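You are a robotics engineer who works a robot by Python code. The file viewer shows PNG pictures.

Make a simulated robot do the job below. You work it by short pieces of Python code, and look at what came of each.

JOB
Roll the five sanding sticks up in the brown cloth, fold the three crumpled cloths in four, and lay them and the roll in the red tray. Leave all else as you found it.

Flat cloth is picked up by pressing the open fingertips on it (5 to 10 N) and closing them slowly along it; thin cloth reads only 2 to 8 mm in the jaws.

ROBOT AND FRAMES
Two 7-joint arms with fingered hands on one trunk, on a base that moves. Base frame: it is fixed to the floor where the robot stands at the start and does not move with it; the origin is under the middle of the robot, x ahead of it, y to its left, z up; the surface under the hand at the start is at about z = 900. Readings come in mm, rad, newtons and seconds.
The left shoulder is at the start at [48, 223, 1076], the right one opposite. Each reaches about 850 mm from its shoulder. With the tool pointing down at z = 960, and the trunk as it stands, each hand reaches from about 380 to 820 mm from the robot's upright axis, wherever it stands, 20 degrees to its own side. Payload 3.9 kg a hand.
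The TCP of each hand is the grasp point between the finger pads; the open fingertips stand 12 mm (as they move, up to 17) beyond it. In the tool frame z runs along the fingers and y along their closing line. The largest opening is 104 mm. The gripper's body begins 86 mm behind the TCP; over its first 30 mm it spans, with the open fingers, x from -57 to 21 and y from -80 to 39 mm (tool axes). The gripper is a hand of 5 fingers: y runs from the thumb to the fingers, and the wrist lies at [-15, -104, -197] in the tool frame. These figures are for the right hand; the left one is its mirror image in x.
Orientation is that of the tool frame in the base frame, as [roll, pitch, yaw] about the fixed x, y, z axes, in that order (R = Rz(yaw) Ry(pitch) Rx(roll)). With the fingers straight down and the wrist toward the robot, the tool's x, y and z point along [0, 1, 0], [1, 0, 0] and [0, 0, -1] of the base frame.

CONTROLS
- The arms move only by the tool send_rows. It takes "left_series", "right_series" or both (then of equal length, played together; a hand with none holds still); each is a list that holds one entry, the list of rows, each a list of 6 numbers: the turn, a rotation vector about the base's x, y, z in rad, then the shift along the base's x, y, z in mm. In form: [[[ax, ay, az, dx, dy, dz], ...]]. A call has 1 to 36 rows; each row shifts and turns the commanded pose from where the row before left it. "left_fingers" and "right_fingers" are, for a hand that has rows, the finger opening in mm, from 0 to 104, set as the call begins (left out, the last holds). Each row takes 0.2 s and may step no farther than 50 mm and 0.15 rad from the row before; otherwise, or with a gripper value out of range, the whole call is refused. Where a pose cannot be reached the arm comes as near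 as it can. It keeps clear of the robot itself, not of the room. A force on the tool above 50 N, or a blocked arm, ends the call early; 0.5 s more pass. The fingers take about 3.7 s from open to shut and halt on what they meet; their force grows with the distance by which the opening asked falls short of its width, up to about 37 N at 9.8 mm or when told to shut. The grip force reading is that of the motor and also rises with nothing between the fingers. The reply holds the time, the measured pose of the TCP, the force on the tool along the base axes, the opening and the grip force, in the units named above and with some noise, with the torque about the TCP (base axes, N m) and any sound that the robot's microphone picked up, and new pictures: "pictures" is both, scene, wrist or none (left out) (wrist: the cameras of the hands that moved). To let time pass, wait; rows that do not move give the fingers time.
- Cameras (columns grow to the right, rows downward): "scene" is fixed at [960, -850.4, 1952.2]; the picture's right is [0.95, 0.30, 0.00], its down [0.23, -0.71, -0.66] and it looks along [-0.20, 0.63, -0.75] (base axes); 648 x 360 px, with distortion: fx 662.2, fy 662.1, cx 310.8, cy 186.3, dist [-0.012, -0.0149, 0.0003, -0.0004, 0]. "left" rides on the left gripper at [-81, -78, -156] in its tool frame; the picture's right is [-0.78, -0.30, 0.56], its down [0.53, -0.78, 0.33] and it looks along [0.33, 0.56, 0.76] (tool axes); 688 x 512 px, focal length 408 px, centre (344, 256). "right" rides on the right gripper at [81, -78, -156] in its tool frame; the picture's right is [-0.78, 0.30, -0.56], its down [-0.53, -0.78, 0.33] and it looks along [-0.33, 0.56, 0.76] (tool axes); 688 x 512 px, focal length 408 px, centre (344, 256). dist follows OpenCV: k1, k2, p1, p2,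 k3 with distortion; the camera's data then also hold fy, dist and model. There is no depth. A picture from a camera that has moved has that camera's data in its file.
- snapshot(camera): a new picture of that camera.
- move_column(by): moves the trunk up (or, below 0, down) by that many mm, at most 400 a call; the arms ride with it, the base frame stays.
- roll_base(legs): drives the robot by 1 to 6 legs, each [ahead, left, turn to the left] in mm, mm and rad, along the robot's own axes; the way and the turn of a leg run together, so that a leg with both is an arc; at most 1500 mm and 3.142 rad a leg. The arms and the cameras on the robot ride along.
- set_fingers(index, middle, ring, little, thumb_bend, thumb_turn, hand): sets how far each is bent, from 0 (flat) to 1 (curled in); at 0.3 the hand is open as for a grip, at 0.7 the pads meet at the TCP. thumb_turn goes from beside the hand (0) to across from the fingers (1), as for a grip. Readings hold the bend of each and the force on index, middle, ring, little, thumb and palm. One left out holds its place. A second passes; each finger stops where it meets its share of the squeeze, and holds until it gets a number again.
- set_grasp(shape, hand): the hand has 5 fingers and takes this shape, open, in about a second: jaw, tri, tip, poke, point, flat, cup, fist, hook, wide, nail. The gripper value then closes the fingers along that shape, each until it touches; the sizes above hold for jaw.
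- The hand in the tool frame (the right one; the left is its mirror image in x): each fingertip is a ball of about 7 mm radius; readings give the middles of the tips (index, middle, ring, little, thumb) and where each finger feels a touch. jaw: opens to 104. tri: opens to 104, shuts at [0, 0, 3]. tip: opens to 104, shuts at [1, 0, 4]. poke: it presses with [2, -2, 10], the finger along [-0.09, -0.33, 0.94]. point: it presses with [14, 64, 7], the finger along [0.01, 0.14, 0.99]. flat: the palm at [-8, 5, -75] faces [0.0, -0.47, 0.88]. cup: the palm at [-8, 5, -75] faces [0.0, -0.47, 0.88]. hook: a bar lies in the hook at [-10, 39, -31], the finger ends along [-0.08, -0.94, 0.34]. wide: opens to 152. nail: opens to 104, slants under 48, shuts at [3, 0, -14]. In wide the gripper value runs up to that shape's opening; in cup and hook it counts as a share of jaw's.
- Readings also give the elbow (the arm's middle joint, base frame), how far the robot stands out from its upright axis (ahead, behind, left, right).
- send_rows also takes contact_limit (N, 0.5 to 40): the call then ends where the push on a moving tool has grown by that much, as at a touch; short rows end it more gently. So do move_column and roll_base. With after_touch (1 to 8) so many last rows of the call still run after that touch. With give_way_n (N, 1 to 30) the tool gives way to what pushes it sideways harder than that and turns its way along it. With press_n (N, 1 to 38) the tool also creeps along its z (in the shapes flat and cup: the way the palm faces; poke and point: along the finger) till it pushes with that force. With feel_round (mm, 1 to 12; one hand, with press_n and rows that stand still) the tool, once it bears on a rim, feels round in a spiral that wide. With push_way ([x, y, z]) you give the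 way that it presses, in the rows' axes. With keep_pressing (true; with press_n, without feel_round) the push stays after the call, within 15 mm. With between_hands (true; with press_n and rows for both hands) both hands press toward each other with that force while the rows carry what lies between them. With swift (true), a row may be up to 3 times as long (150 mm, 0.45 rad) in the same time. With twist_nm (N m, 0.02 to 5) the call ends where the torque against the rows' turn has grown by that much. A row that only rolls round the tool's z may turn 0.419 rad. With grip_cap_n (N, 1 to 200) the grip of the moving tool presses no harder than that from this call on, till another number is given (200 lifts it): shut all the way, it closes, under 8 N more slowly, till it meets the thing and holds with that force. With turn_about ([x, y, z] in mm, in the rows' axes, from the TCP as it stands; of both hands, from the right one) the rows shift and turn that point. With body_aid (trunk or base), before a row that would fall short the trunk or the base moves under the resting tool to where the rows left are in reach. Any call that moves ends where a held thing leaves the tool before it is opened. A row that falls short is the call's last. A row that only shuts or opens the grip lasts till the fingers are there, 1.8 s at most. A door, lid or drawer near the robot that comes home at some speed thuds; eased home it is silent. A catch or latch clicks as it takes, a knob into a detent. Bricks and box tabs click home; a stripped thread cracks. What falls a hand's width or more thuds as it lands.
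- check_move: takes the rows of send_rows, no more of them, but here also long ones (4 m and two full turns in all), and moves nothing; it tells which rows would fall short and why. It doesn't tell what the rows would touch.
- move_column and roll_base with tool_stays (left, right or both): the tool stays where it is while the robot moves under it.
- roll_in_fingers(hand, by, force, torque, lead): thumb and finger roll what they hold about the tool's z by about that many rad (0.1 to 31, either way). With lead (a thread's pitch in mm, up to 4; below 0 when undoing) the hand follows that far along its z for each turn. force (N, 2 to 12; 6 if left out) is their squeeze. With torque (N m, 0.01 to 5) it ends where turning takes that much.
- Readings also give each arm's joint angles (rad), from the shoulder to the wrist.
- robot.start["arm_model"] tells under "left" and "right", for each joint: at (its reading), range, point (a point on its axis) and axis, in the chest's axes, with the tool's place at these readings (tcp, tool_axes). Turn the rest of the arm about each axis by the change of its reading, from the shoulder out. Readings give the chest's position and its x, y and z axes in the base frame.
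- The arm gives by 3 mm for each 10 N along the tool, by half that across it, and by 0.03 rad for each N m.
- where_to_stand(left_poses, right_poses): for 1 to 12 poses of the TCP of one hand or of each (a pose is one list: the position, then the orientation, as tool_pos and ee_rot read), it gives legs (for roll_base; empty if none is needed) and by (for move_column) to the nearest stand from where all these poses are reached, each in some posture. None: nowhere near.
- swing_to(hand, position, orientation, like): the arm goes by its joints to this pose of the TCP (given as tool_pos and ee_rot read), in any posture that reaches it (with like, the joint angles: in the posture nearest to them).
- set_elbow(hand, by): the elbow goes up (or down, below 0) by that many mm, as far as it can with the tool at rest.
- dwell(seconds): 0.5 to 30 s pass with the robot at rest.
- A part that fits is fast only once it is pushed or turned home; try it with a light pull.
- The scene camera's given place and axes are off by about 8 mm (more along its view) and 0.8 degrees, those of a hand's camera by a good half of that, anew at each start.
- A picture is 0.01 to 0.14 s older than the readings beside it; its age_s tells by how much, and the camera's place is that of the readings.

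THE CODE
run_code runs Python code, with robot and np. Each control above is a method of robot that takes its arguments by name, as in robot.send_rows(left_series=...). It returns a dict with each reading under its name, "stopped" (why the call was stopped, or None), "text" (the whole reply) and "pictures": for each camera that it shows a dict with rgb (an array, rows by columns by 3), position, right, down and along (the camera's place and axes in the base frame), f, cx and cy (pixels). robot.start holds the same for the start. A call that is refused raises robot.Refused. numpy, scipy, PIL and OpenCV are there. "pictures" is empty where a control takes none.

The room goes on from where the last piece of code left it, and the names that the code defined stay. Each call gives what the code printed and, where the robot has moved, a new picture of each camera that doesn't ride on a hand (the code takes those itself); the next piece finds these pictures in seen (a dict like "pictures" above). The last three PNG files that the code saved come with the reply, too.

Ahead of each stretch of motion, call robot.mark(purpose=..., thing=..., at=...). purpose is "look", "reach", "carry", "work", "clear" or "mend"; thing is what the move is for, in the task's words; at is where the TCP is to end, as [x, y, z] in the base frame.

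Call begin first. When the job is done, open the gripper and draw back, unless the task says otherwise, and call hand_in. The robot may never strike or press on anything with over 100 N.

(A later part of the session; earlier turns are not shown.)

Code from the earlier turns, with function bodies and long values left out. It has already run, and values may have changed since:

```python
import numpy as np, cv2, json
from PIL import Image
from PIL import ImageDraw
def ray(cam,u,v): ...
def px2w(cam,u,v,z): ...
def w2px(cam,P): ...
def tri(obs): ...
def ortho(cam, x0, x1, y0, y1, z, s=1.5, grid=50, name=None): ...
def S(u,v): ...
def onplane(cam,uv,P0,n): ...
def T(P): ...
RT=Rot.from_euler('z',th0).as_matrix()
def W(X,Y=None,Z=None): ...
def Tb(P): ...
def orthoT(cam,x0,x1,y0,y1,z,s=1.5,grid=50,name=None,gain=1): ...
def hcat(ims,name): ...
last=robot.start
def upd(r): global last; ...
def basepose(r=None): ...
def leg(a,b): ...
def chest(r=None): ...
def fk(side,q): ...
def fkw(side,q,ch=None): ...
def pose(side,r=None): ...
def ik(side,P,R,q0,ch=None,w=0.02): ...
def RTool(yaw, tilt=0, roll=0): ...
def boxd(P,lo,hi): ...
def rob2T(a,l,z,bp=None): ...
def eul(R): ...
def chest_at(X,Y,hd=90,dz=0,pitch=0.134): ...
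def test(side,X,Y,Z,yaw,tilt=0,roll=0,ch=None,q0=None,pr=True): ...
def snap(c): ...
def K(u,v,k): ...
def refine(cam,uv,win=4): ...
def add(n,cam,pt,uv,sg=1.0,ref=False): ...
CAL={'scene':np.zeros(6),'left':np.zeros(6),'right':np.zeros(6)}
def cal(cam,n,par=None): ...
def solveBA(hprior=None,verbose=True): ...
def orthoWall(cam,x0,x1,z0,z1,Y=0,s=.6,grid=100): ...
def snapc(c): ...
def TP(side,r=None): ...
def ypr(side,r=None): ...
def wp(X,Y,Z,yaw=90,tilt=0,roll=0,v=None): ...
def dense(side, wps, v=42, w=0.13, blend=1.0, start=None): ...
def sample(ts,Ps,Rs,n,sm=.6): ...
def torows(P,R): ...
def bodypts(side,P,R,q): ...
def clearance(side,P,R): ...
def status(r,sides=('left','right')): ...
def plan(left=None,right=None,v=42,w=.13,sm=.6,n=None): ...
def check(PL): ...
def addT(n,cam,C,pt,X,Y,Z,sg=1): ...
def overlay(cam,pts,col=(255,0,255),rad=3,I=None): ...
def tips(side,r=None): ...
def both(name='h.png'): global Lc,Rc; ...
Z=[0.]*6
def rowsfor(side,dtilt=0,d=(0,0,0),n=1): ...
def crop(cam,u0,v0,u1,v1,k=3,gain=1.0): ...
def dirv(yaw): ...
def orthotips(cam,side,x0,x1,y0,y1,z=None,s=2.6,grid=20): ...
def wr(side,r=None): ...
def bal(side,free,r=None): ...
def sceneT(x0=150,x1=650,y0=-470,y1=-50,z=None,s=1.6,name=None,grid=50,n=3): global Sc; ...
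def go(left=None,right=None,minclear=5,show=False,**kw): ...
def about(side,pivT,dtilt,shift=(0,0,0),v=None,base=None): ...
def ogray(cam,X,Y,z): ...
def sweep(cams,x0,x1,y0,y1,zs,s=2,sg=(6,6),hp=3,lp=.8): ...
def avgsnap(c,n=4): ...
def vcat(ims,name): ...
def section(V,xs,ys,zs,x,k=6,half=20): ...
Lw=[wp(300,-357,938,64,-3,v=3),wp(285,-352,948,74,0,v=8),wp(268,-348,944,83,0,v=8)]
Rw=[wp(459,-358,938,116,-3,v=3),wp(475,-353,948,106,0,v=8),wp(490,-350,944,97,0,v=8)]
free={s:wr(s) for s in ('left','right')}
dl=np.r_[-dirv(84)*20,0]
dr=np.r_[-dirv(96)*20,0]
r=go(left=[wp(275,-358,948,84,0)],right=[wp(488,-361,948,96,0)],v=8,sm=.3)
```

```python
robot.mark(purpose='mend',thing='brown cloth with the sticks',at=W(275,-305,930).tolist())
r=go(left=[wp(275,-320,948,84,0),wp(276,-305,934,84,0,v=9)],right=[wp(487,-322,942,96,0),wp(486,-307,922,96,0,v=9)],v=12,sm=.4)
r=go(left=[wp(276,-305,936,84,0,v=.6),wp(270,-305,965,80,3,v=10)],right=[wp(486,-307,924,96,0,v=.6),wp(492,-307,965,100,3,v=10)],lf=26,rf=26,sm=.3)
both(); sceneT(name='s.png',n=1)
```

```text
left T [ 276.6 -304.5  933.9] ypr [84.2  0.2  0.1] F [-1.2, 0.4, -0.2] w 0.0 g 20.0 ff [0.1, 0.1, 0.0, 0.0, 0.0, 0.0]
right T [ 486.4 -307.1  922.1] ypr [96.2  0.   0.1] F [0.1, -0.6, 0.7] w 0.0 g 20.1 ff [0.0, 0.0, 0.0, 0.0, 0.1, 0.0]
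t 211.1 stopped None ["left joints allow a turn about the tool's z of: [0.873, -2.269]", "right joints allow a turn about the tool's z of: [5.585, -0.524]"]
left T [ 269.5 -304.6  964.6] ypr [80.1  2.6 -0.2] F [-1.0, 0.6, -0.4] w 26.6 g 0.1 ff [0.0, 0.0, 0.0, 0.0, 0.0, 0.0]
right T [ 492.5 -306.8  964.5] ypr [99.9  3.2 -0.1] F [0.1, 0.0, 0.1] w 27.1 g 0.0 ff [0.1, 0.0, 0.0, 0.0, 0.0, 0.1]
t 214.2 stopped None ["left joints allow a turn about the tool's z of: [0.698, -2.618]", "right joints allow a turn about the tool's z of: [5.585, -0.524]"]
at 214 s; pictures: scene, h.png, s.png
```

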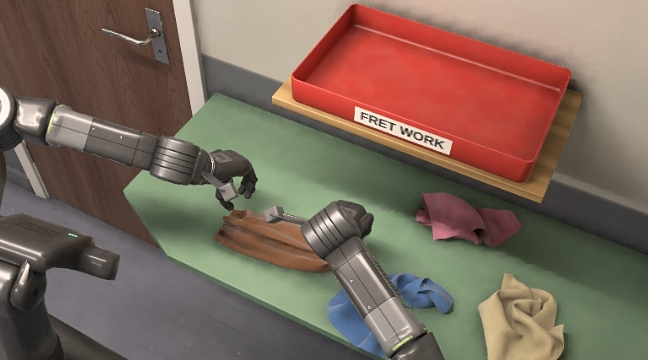

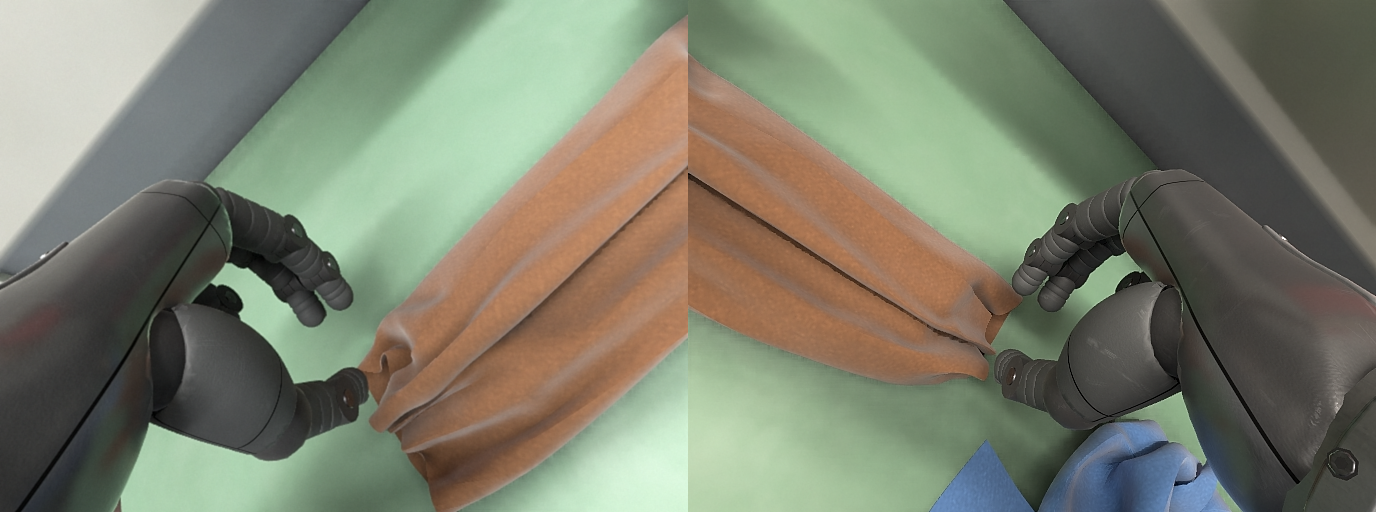

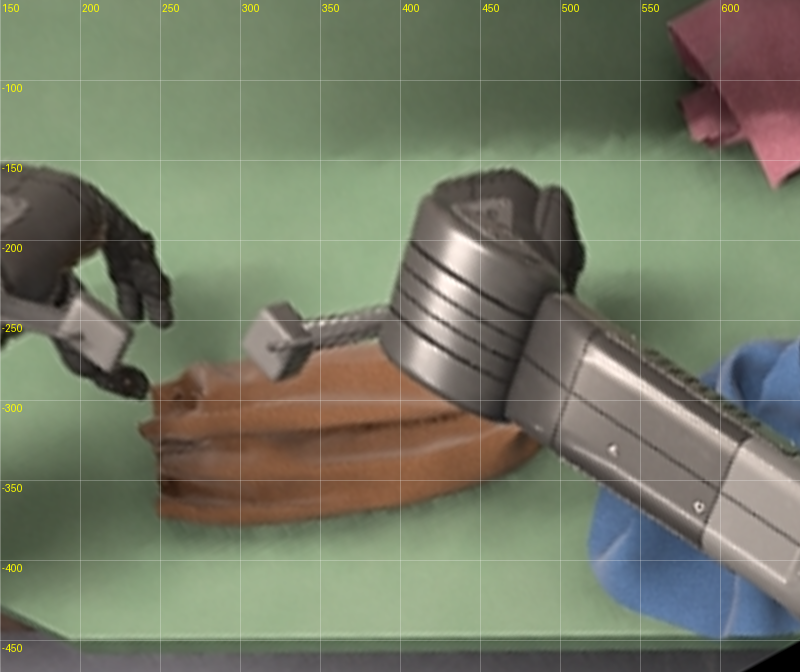

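```python
import inspect
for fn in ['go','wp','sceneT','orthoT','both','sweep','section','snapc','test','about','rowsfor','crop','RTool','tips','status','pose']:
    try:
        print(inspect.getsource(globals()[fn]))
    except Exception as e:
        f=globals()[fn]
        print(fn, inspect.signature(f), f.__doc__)
status()
```

```text
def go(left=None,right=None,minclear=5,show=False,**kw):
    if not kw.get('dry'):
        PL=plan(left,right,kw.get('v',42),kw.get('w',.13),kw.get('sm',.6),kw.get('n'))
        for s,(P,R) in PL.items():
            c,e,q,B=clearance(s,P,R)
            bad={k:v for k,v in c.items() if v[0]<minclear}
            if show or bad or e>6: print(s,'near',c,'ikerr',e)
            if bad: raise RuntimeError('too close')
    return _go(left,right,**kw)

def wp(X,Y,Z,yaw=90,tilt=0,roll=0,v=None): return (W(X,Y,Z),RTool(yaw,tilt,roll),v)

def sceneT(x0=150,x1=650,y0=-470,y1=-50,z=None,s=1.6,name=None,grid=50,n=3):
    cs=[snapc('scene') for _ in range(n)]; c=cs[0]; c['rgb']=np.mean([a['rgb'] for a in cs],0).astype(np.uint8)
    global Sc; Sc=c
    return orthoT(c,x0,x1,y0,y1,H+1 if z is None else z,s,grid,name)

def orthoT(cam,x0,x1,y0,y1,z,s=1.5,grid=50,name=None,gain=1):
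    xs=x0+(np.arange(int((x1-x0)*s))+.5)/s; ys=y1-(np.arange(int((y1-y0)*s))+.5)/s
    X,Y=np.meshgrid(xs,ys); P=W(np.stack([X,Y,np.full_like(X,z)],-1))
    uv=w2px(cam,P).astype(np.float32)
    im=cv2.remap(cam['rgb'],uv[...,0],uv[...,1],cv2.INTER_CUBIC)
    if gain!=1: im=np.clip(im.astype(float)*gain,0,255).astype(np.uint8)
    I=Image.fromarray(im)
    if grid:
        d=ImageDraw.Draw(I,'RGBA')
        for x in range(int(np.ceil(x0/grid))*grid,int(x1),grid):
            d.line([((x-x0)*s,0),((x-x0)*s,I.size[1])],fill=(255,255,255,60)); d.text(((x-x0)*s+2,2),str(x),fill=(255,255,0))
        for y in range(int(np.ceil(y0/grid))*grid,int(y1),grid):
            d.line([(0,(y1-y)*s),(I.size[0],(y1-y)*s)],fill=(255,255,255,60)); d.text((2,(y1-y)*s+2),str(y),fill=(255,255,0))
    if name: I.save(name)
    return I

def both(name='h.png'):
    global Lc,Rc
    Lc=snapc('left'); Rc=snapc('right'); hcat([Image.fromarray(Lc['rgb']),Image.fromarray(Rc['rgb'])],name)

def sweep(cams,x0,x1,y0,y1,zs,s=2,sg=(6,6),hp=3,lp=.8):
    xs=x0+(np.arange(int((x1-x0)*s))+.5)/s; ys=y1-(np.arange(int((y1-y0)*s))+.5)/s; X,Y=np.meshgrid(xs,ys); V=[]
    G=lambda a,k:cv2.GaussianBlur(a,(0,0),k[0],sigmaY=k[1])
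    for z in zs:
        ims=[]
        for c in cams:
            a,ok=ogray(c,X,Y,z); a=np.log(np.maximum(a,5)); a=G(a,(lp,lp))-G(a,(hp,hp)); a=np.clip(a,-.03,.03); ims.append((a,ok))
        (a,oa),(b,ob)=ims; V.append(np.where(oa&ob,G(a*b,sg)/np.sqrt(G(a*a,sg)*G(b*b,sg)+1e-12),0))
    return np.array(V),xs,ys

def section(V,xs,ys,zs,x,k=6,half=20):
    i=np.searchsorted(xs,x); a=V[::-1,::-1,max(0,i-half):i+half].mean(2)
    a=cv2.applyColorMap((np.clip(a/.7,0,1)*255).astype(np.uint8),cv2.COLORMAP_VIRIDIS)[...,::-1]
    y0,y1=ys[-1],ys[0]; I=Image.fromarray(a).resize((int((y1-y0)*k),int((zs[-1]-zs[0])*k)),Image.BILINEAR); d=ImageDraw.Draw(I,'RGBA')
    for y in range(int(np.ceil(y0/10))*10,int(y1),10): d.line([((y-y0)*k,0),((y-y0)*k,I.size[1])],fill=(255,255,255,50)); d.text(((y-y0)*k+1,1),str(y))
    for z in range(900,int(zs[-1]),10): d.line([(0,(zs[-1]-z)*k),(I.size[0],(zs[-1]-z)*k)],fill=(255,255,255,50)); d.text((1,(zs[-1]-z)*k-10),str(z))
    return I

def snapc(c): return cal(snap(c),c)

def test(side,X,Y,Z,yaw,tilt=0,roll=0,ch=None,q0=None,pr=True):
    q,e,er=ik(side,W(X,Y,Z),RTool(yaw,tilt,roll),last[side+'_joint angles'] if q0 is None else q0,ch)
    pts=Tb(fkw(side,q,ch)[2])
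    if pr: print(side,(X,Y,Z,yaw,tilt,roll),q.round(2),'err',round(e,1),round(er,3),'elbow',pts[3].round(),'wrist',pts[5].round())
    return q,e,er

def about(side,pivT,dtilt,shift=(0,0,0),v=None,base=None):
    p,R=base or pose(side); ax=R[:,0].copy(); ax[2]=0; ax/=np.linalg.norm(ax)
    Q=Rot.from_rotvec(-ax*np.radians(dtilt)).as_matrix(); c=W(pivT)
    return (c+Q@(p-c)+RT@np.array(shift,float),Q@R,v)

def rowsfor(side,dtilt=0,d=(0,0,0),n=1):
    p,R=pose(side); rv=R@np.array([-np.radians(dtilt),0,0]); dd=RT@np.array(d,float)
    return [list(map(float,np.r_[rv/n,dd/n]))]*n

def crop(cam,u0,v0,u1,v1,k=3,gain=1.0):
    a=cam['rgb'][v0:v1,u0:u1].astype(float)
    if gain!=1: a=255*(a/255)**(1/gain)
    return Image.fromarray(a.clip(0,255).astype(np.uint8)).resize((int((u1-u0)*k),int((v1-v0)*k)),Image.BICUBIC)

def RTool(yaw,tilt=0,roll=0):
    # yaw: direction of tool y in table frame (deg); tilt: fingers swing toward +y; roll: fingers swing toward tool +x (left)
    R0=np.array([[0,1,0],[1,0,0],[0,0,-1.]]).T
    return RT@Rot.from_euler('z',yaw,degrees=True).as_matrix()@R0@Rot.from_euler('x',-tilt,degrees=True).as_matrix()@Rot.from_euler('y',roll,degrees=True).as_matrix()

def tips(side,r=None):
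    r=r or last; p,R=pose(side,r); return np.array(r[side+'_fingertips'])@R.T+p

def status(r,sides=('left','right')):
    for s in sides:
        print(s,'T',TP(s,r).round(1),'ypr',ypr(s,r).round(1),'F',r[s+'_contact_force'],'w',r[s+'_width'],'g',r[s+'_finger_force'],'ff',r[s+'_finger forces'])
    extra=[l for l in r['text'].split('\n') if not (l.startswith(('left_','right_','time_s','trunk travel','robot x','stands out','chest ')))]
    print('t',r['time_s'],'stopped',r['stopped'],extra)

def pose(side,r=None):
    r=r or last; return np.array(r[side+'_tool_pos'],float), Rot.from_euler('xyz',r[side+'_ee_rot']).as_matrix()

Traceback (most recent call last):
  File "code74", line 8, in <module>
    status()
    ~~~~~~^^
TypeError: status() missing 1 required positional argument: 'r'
at 214 s; pictures: none, as the robot has not moved
```

```python
status(last)
sceneT(150,1000,-500,0,s=1.3,name='s.png')
both('h.png')
Image.fromarray(Sc['rgb']).resize((1296,720),Image.BICUBIC).save('sc.png')
```

```text
left T [ 269.5 -304.6  964.6] ypr [80.1  2.6 -0.2] F [-1.0, 0.6, -0.4] w 26.6 g 0.1 ff [0.0, 0.0, 0.0, 0.0, 0.0, 0.0]
right T [ 492.5 -306.8  964.5] ypr [99.9  3.2 -0.1] F [0.1, 0.0, 0.1] w 27.1 g 0.0 ff [0.1, 0.0, 0.0, 0.0, 0.0, 0.1]
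t 214.2 stopped None ["left joints allow a turn about the tool's z of: [0.698, -2.618]", "right joints allow a turn about the tool's z of: [5.585, -0.524]"]
at 214 s; pictures: s.png, h.png, sc.png
```

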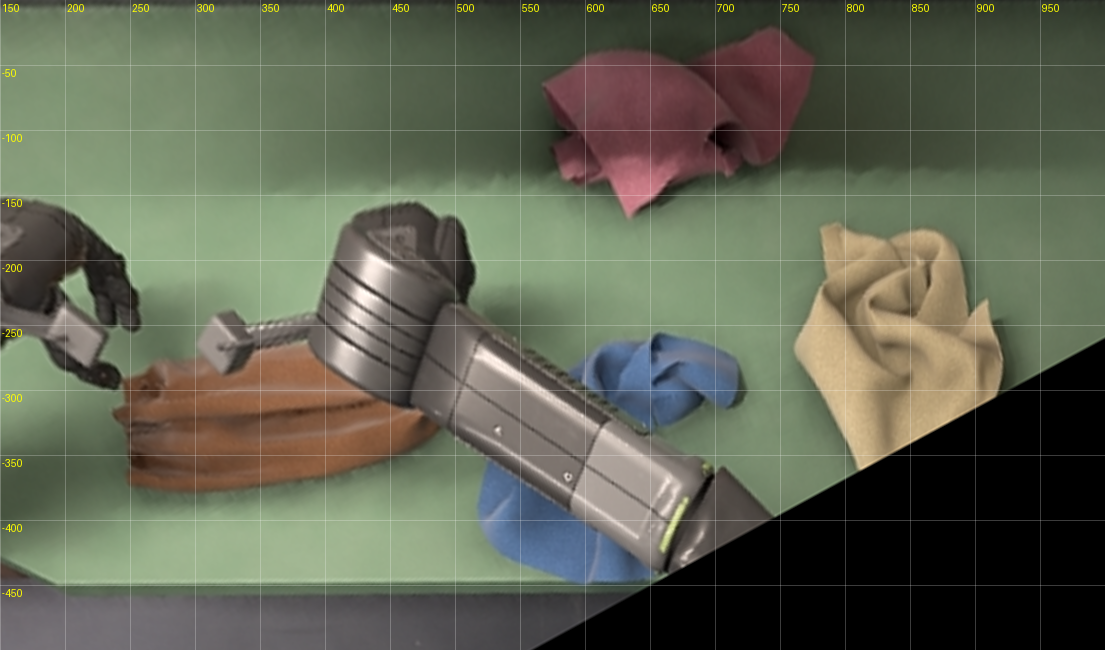

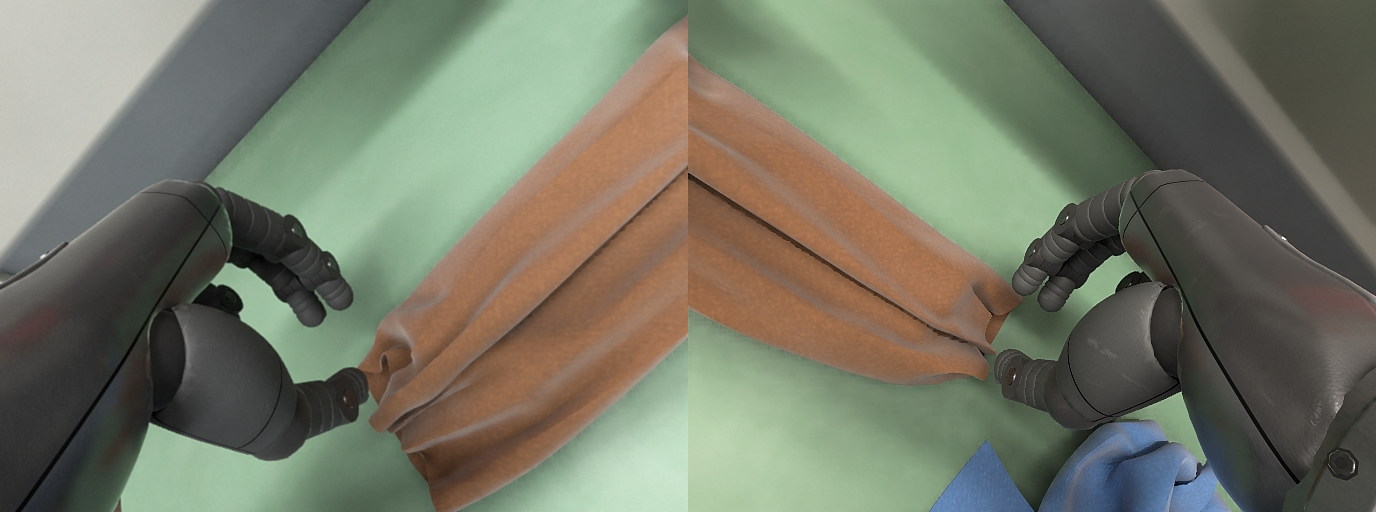

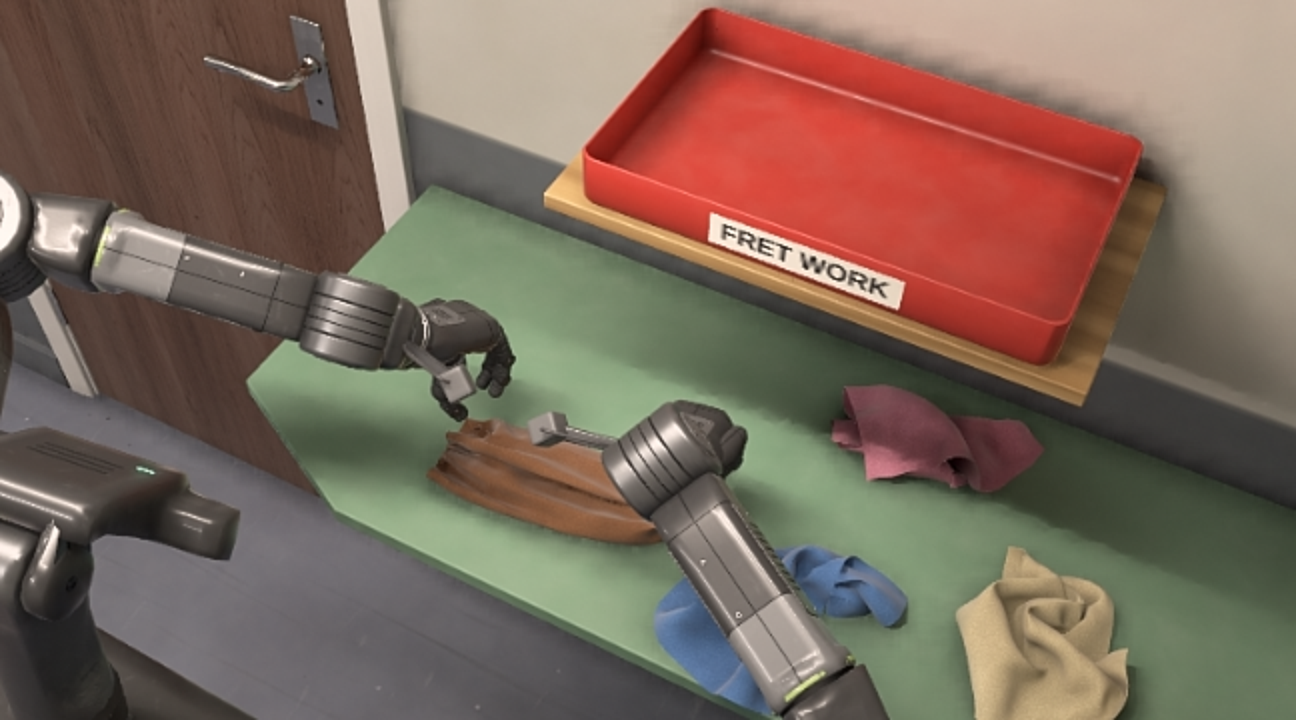

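```python
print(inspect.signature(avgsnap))
La=cal(avgsnap('left',6),'left'); Ra=cal(avgsnap('right',6),'right')
print(Tb(np.array(La['position'])),Tb(np.array(Ra['position'])))
a=orthoT(La,225,525,-400,-250,912,s=4,grid=25,gain=1.15); b=orthoT(Ra,225,525,-400,-250,912,s=4,grid=25,gain=1.15)
vcat([a,b],'o.png')
zs=np.arange(899,945,.75)
V,xs,ys=sweep([La,Ra],290,470,-390,-255,zs,s=3,sg=(18,3))
vcat([section(V,xs,ys,zs,x,k=6,half=25) for x in (335,365,395,425)],'sec.png')
hcat([crop(La,340,270,520,512,3.5,1.3),crop(Ra,180,240,360,420,4,1.3)],'c.png')
```

```text
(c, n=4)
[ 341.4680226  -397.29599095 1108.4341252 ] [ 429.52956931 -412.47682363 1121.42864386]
at 214 s; pictures: o.png, sec.png, c.png
```

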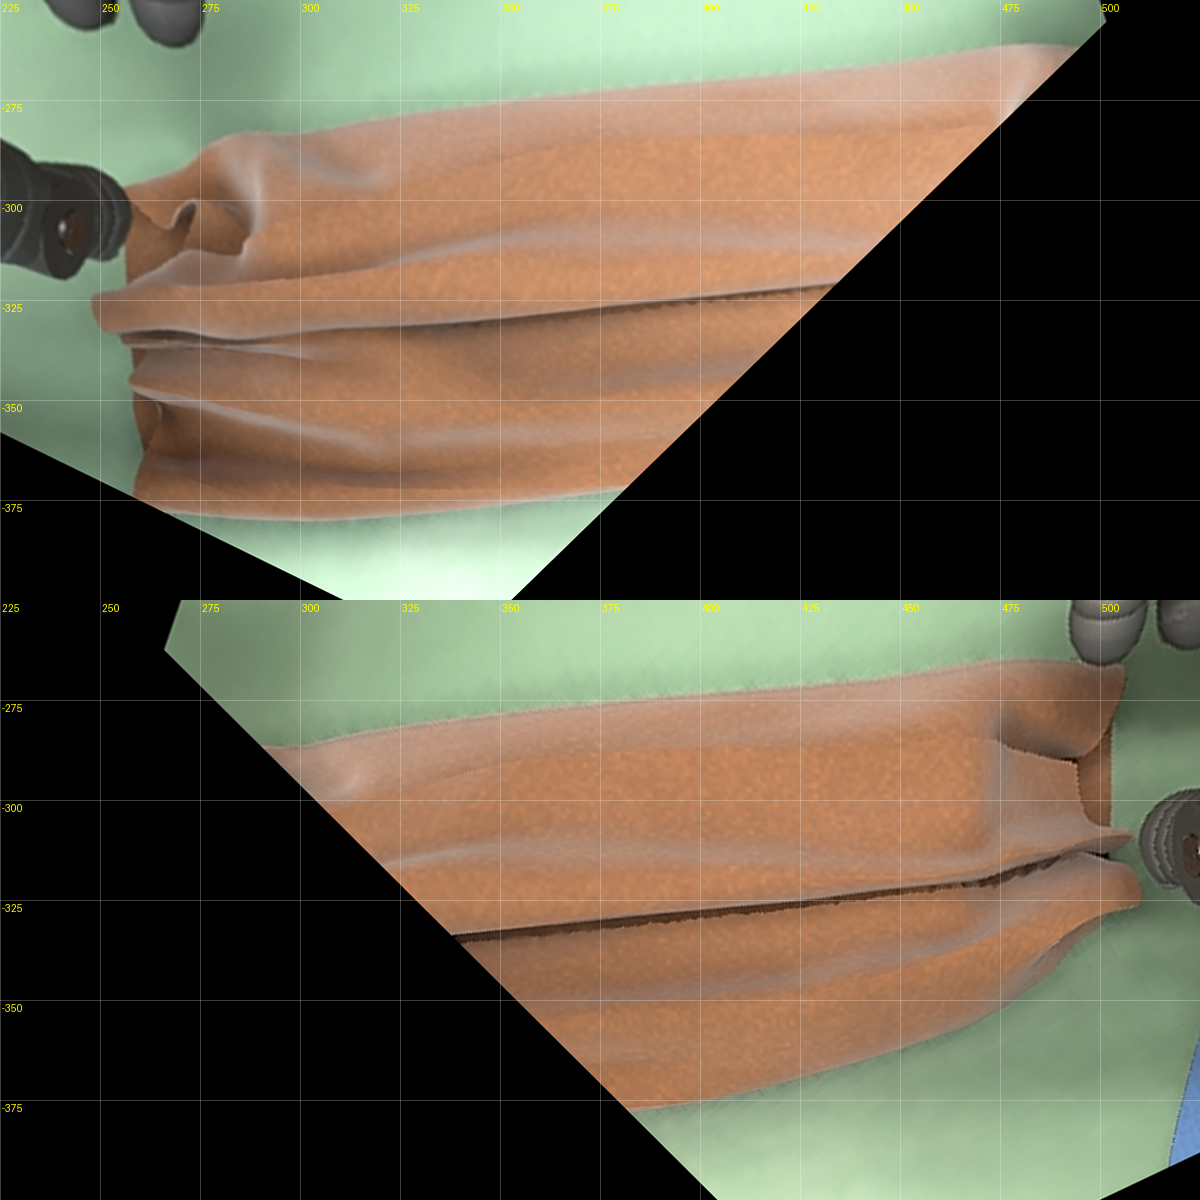

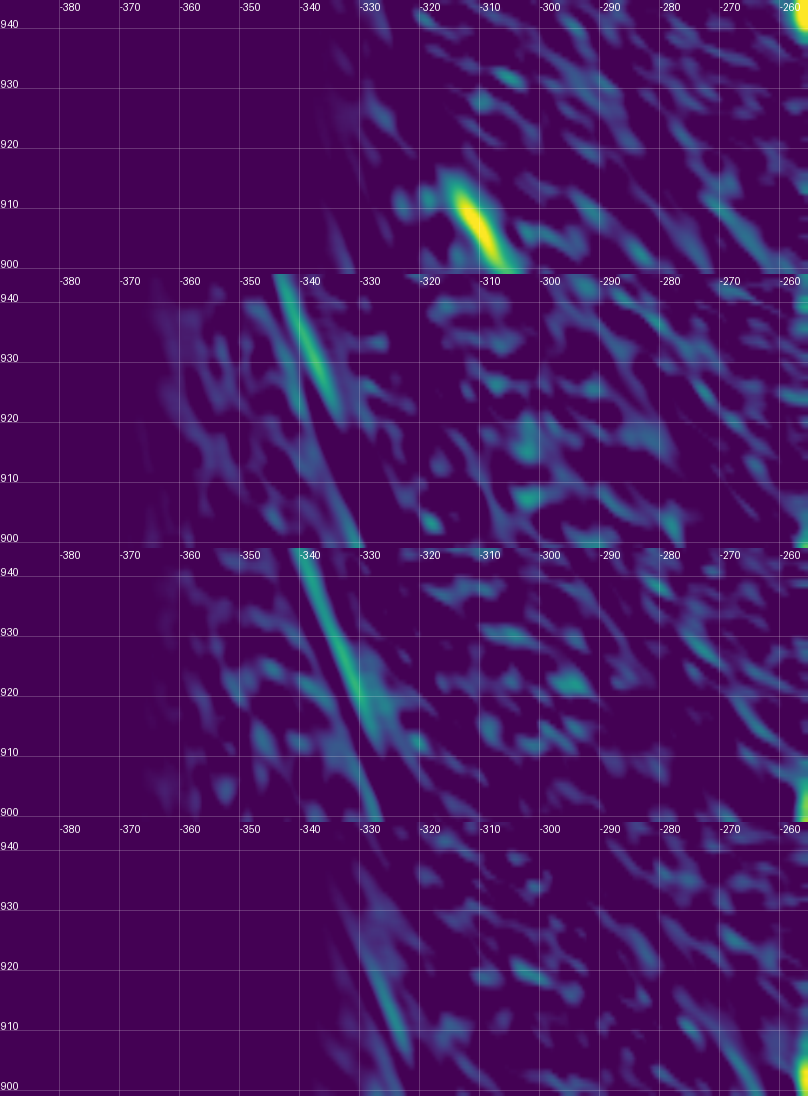

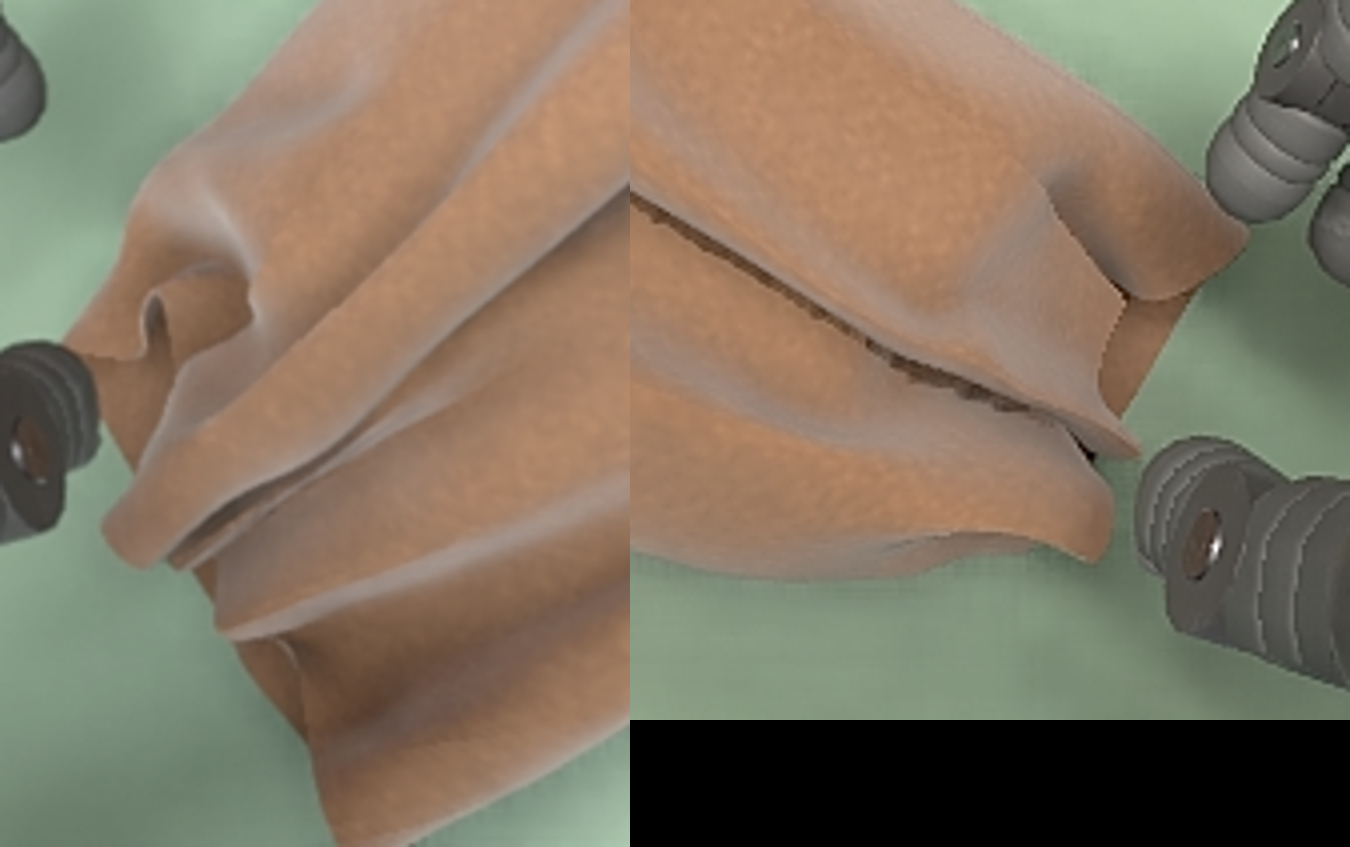

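```python
for (xl,xr,yl,yr,ro) in [(318,458,60,120,0),(315,460,62,120,0),(315,460,66,117,6),(315,460,70,115,8)]:
    print(xl,xr,yl,yr,ro)
    try:
        go(left=[wp(xl,-320,930,yl,0,-ro)],right=[wp(xr,-309,930,yr,0,ro)],dry=True)
    except Exception as e: print(e)
print(last['left_fingertips'],last['right_fingertips'])
```

```text
318 458 60 120 0
left rows 5 near {} ikerr 0.0 q [ 2.11  0.4  -1.91  1.79 -1.79  0.92 -2.12]
right rows 5 near {} ikerr 0.0 q [ 1.69  0.87 -1.38  1.89 -1.84  1.17 -2.62]
hands apart (14, 'cam', 'cam', 4)
every row is in reach
left fingertips at the last pose, as now bent (base frame): [[645.0, -116.0, 926.0], [631.0, -104.0, 926.0], [601.0, -114.0, 986.0], [592.0, -108.0, 992.0], [611.0, -141.0, 927.0]]
right fingertips at the last pose, as now bent (base frame): [[750.0, -123.0, 926.0], [766.0, -117.0, 926.0], [790.0, -138.0, 986.0], [801.0, -136.0, 992.0], [771.0, -160.0, 927.0]]
315 460 62 120 0
left rows 5 near {} ikerr 0.0 q [ 2.12  0.4  -1.91  1.8  -1.81  0.94 -2.07]
right rows 5 near {} ikerr 0.0 q [ 1.69  0.87 -1.38  1.89 -1.84  1.17 -2.62]
hands apart (16, 'cam', 'cam', 3)
every row is in reach
left fingertips at the last pose, as now bent (base frame): [[642.0, -115.0, 926.0], [628.0, -104.0, 926.0], [598.0, -115.0, 986.0], [589.0, -108.0, 992.0], [609.0, -141.0, 927.0]]
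right fingertips at the last pose, as now bent (base frame): [[752.0, -124.0, 926.0], [767.0, -117.0, 926.0], [792.0, -138.0, 986.0], [803.0, -137.0, 992.0], [773.0, -161.0, 927.0]]
315 460 66 117 6
left rows 5 near {} ikerr 0.0 q [ 2.1   0.44 -1.9   1.81 -1.8   0.91 -2.  ]
right rows 5 near {} ikerr 0.0 q [ 1.66  0.89 -1.35  1.86 -1.78  1.14 -2.59]
hands apart (29, 'cam', 'cam', 0)
every row is in reach
left fingertips at the last pose, as now bent (base frame): [[641.0, -114.0, 927.0], [627.0, -103.0, 925.0], [593.0, -113.0, 983.0], [583.0, -107.0, 988.0], [610.0, -142.0, 927.0]]
right fingertips at the last pose, as now bent (base frame): [[752.0, -123.0, 927.0], [768.0, -117.0, 925.0], [797.0, -138.0, 983.0], [809.0, -137.0, 988.0], [772.0, -161.0, 927.0]]
315 460 70 115 8
left rows 5 near {} ikerr 0.0 q [ 2.1   0.44 -1.9   1.82 -1.82  0.92 -1.9 ]
right rows 5 near {} ikerr 0.0 q [ 1.65  0.9  -1.34  1.86 -1.78  1.13 -2.55]
hands apart (29, 'cam', 'cam', 0)
every row is in reach
left fingertips at the last pose, as now bent (base frame): [[640.0, -112.0, 927.0], [625.0, -103.0, 925.0], [590.0, -114.0, 982.0], [580.0, -109.0, 986.0], [612.0, -143.0, 927.0]]
right fingertips at the last pose, as now bent (base frame): [[753.0, -123.0, 927.0], [769.0, -118.0, 925.0], [799.0, -139.0, 982.0], [811.0, -138.0, 987.0], [771.0, -161.0, 927.0]]
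[[-8.5, 19.9, 4.0], [9.2, 20.0, 3.3], [24.4, -7.1, -56.3], [35.5, -8.1, -62.7], [0.2, -20.6, 2.5]] [[8.5, 19.7, 3.1], [-8.8, 21.3, 4.2], [-24.4, -6.4, -56.5], [-35.7, -9.0, -61.7], [-0.7, -22.0, 3.3]]
at 214 s; pictures: scene
```

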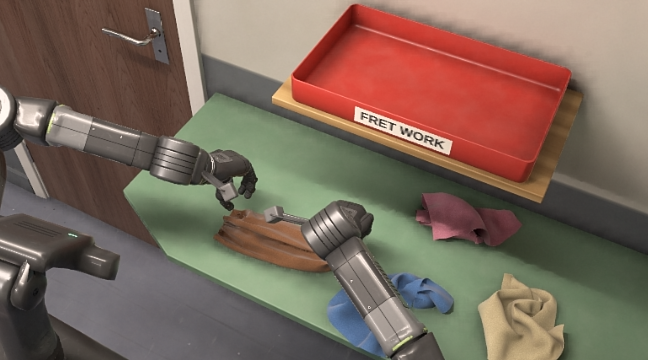

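```python
robot.mark(purpose='reach',thing='brown cloth',at=W(314,-322,928).tolist())
r=go(left=[wp(314,-322,947,67,0,-4)],right=[wp(460,-309,947,116,0,4)],lf=32,rf=32,v=20)
Lb=cal(avgsnap('left',6),'left'); Rb=cal(avgsnap('right',6),'right')
print(Tb(np.array(Lb['position'])),Tb(np.array(Rb['position'])))
hcat([Image.fromarray(Lb['rgb']),Image.fromarray(Rb['rgb'])],'h.png')
a=orthoT(Lb,225,525,-400,-250,916,s=4,grid=25,gain=1.15); b=orthoT(Rb,225,525,-400,-250,916,s=4,grid=25,gain=1.15)
vcat([a,b],'o.png')
print(Tb(tips('left')).round(1),Tb(tips('right')).round(1))
```

```text
left T [ 313.9 -322.8  947. ] ypr [66.7  0.1 -4. ] F [-0.8, 0.2, -0.8] w 31.3 g 0.1 ff [0.0, 0.0, 0.0, 0.0, 0.0, 0.0]
right T [ 459.7 -308.8  947.3] ypr [116.1  -0.2   3.9] F [-0.3, 0.1, 0.3] w 32.1 g 0.1 ff [0.1, 0.0, 0.0, 0.1, 0.1, 0.0]
t 215.6 stopped None ["left joints allow a turn about the tool's z of: [0.524, -2.443]", "right joints allow a turn about the tool's z of: [5.934, -0.175]"]
[ 356.08898495 -419.56458661 1099.72839575] [ 434.4496602  -414.45661714 1114.29518022]
[[ 330.7 -305.3  943.1]
 [ 314.7 -298.6  942.8]
 [ 285.1 -318.2 1001.4]
 [ 274.2 -314.6 1007.1]
 [ 304.5 -344.5  944.1]] [[ 443.  -291.5  944.4]
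 [ 457.6 -284.7  942.7]
 [ 487.8 -302.  1002. ]
 [ 499.3 -299.2 1006.5]
 [ 469.8 -331.4  944.1]]
at 216 s; pictures: scene, h.png, o.png
```

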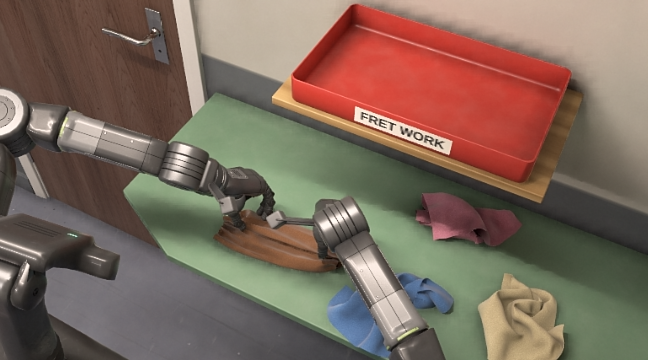

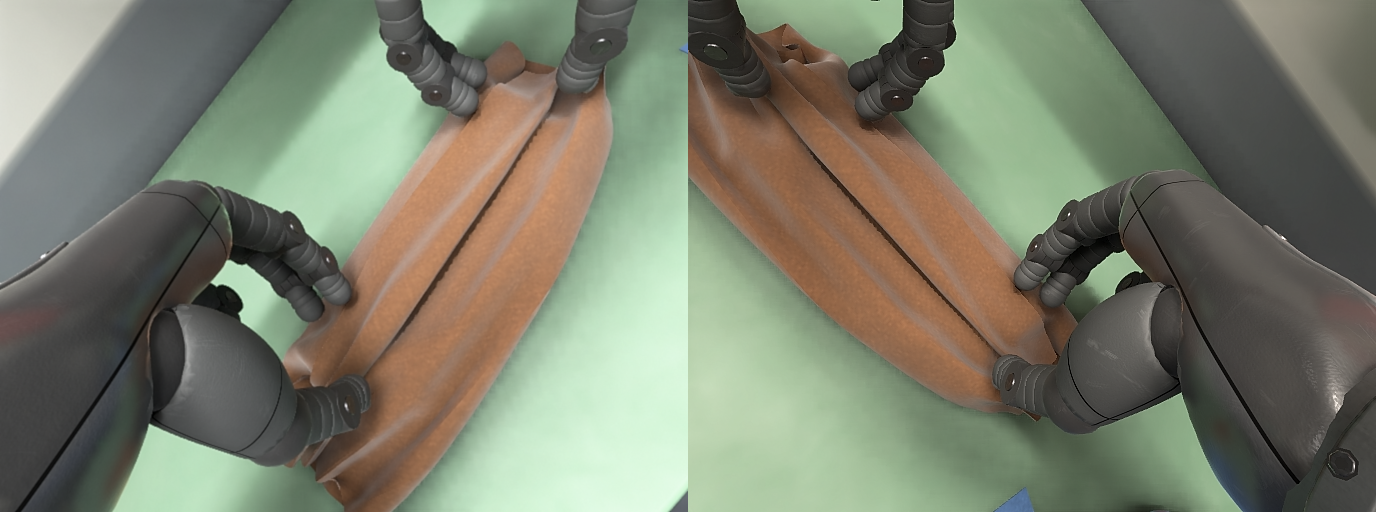

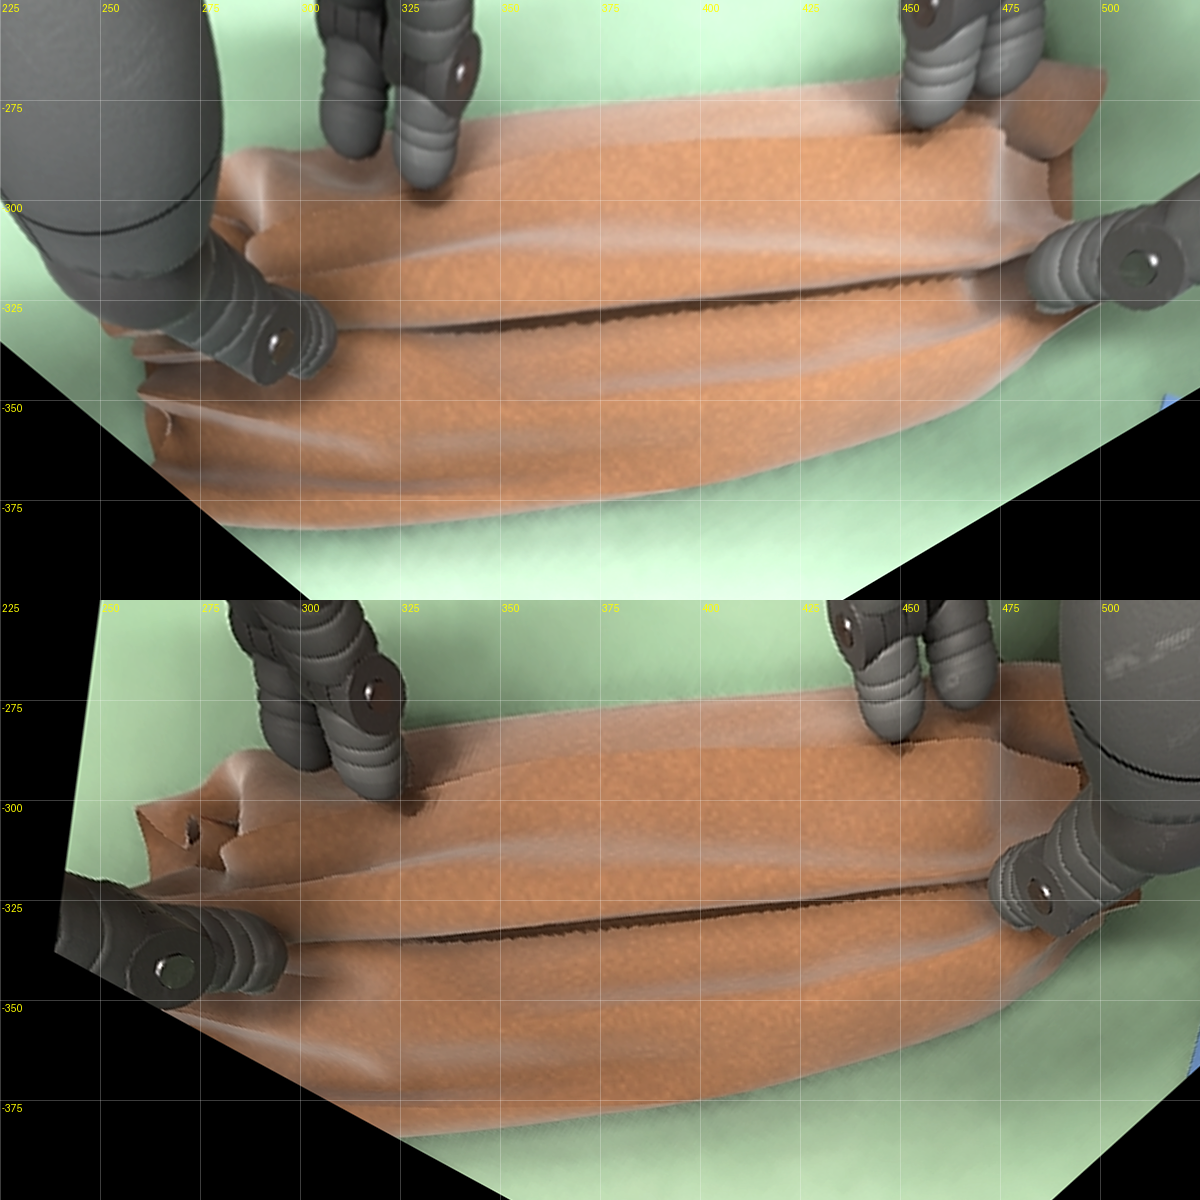

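```python
print(CAL)
def shifted(c,d):
    c=dict(c); c['position']=np.array(c['position'])+RT@np.array(d,float); return c
zs=np.arange(899,945,.75)
best=None
for dy in (0,1,1.5,2,2.5,3,3.5):
    V,xs,ys=sweep([Lb,shifted(Rb,(0,dy,0))],340,440,-370,-280,zs,s=2,sg=(14,4))
    print(dy,V.max(0).mean().round(3))
```

```text
{'scene': array([ 1.63907551e+00, -1.51785805e+00, -5.93220470e+00, -7.55348419e-03,
        4.27432198e-03, -6.32474558e-03]), 'left': array([ 3.75098930e+00, -2.07367470e+00,  4.31286679e+00, -1.87555387e-03,
        4.40140175e-03, -1.90074976e-03]), 'right': array([ 1.57468335e+00,  1.87949975e+00, -3.29064017e+00, -1.14028035e-02,
       -3.18103167e-03,  4.73061373e-04])}
0 0.376
1 0.554
1.5 0.641
2 0.631
2.5 0.612
3 0.604
3.5 0.521
at 216 s; pictures: none, as the robot has not moved
```

```python
Rs=shifted(Rb,(0,2,0))
V,xs,ys=sweep([Lb,Rs],260,510,-390,-260,zs,s=3,sg=(14,3))
vcat([section(V,xs,ys,zs,x,k=6,half=25) for x in (345,375,410,435)],'sec.png')
Vs=V; zi=Vs.argmax(0); hz=zs[zi]; cf=Vs.max(0)
im=cv2.applyColorMap((np.clip((hz-900)/32,0,1)*255).astype(np.uint8),cv2.COLORMAP_TURBO)[...,::-1].copy(); im[cf<.45]=0
I=Image.fromarray(im).resize((1000,520),Image.NEAREST); d=ImageDraw.Draw(I,'RGBA')
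for x in range(275,510,25): d.line([((x-260)*4,0),((x-260)*4,520)],fill=(255,255,255,70)); d.text(((x-260)*4+2,2),str(x))
for y in range(-375,-260,25): d.line([(0,(-260-y)*4),(1000,(-260-y)*4)],fill=(255,255,255,70)); d.text((2,(-260-y)*4),str(y))
I.save('hm.png')
```

```text
at 216 s; pictures: sec.png, hm.png
```

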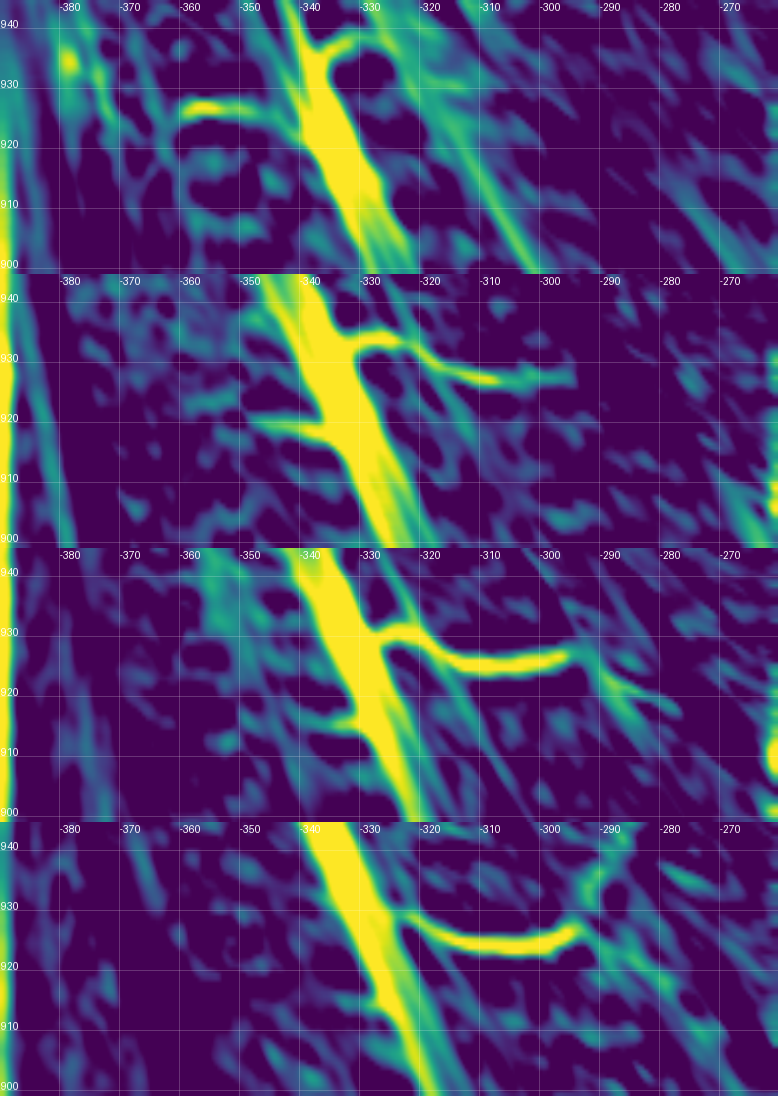

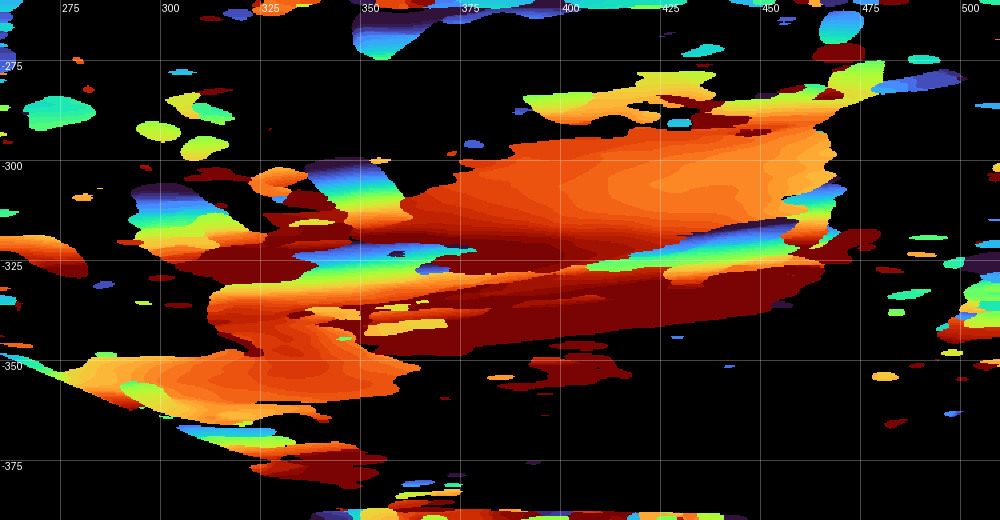

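```python
L=[wp(316.5,-334,944,67,-8,-3),wp(316.5,-334,934,67,-9,-3)]; R_=[wp(458,-316.5,944,115,-8,3),wp(458,-316.5,934,115,-9,3)]
go(left=L,right=R_,dry=True,v=12)
r=go(left=L,right=R_,lf=25,rf=25,v=12,contact_limit=4)
if not r['stopped']:
    r=upd(robot.send_rows(left_series=[[Z]*2],right_series=[[Z]*2],press_n=3)); status(r)
both('h.png')
hcat([crop(Lc,250,230,480,460,3,1.2),crop(Rc,210,230,440,460,3,1.2)],'c.png')
print(Tb(tips('left')).round(1),Tb(tips('right')).round(1))
```

```text
left rows 5 near {} ikerr 0.0 q [ 2.11  0.36 -1.86  1.71 -1.61  1.06 -2.11]
right rows 5 near {} ikerr 0.0 q [ 1.73  0.8  -1.38  1.79 -1.73  1.33 -2.56]
hands apart (-11, 'cam', 'cam', 4)
every row is in reach
left fingertips at the last pose, as now bent (base frame): [[641.0, -125.0, 927.0], [626.0, -115.0, 926.0], [598.0, -121.0, 989.0], [589.0, -115.0, 995.0], [608.0, -158.0, 935.0]]
right fingertips at the last pose, as now bent (base frame): [[749.0, -128.0, 927.0], [766.0, -124.0, 926.0], [789.0, -139.0, 989.0], [800.0, -137.0, 995.0], [768.0, -171.0, 935.0]]
left T [ 316.5 -333.   941.1] ypr [66.8 -8.  -3. ] F [-0.7, 0.2, -0.7] w 23.7 g 0.0 ff [0.1, 0.0, 0.1, 0.0, 0.0, 0.0]
right T [ 457.7 -316.3  940.9] ypr [115.2  -8.1   3.2] F [0.3, 0.2, 0.0] w 26.2 g 0.0 ff [0.0, 0.0, 0.0, 0.1, 0.0, 0.0]
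t 217.2 stopped stopped in row 5 (right hand): the force on the tool changed by as much as was asked; the commanded pose now lies on the row's line, as far along as the tool got ["left joints allow a turn about the tool's z of: [0.524, -2.094]", "right joints allow a turn about the tool's z of: [2.618, -0.175]", "stopped in row 5 (right hand): the force on the tool changed by as much as was asked; the commanded pose now lies on the row's line, as far along as the tool got"]
[[ 332.6 -319.2  935.6]
 [ 316.3 -312.7  934.5]
 [ 290.5 -321.   995.4]
 [ 281.1 -317.3 1002.4]
 [ 308.6 -352.7  940.7]] [[ 442.7 -303.4  933.6]
 [ 457.4 -295.6  934.3]
 [ 482.  -303.3  996.3]
 [ 493.7 -298.5 1001.1]
 [ 466.7 -335.5  941.1]]
at 217 s; pictures: scene, h.png, c.png
```

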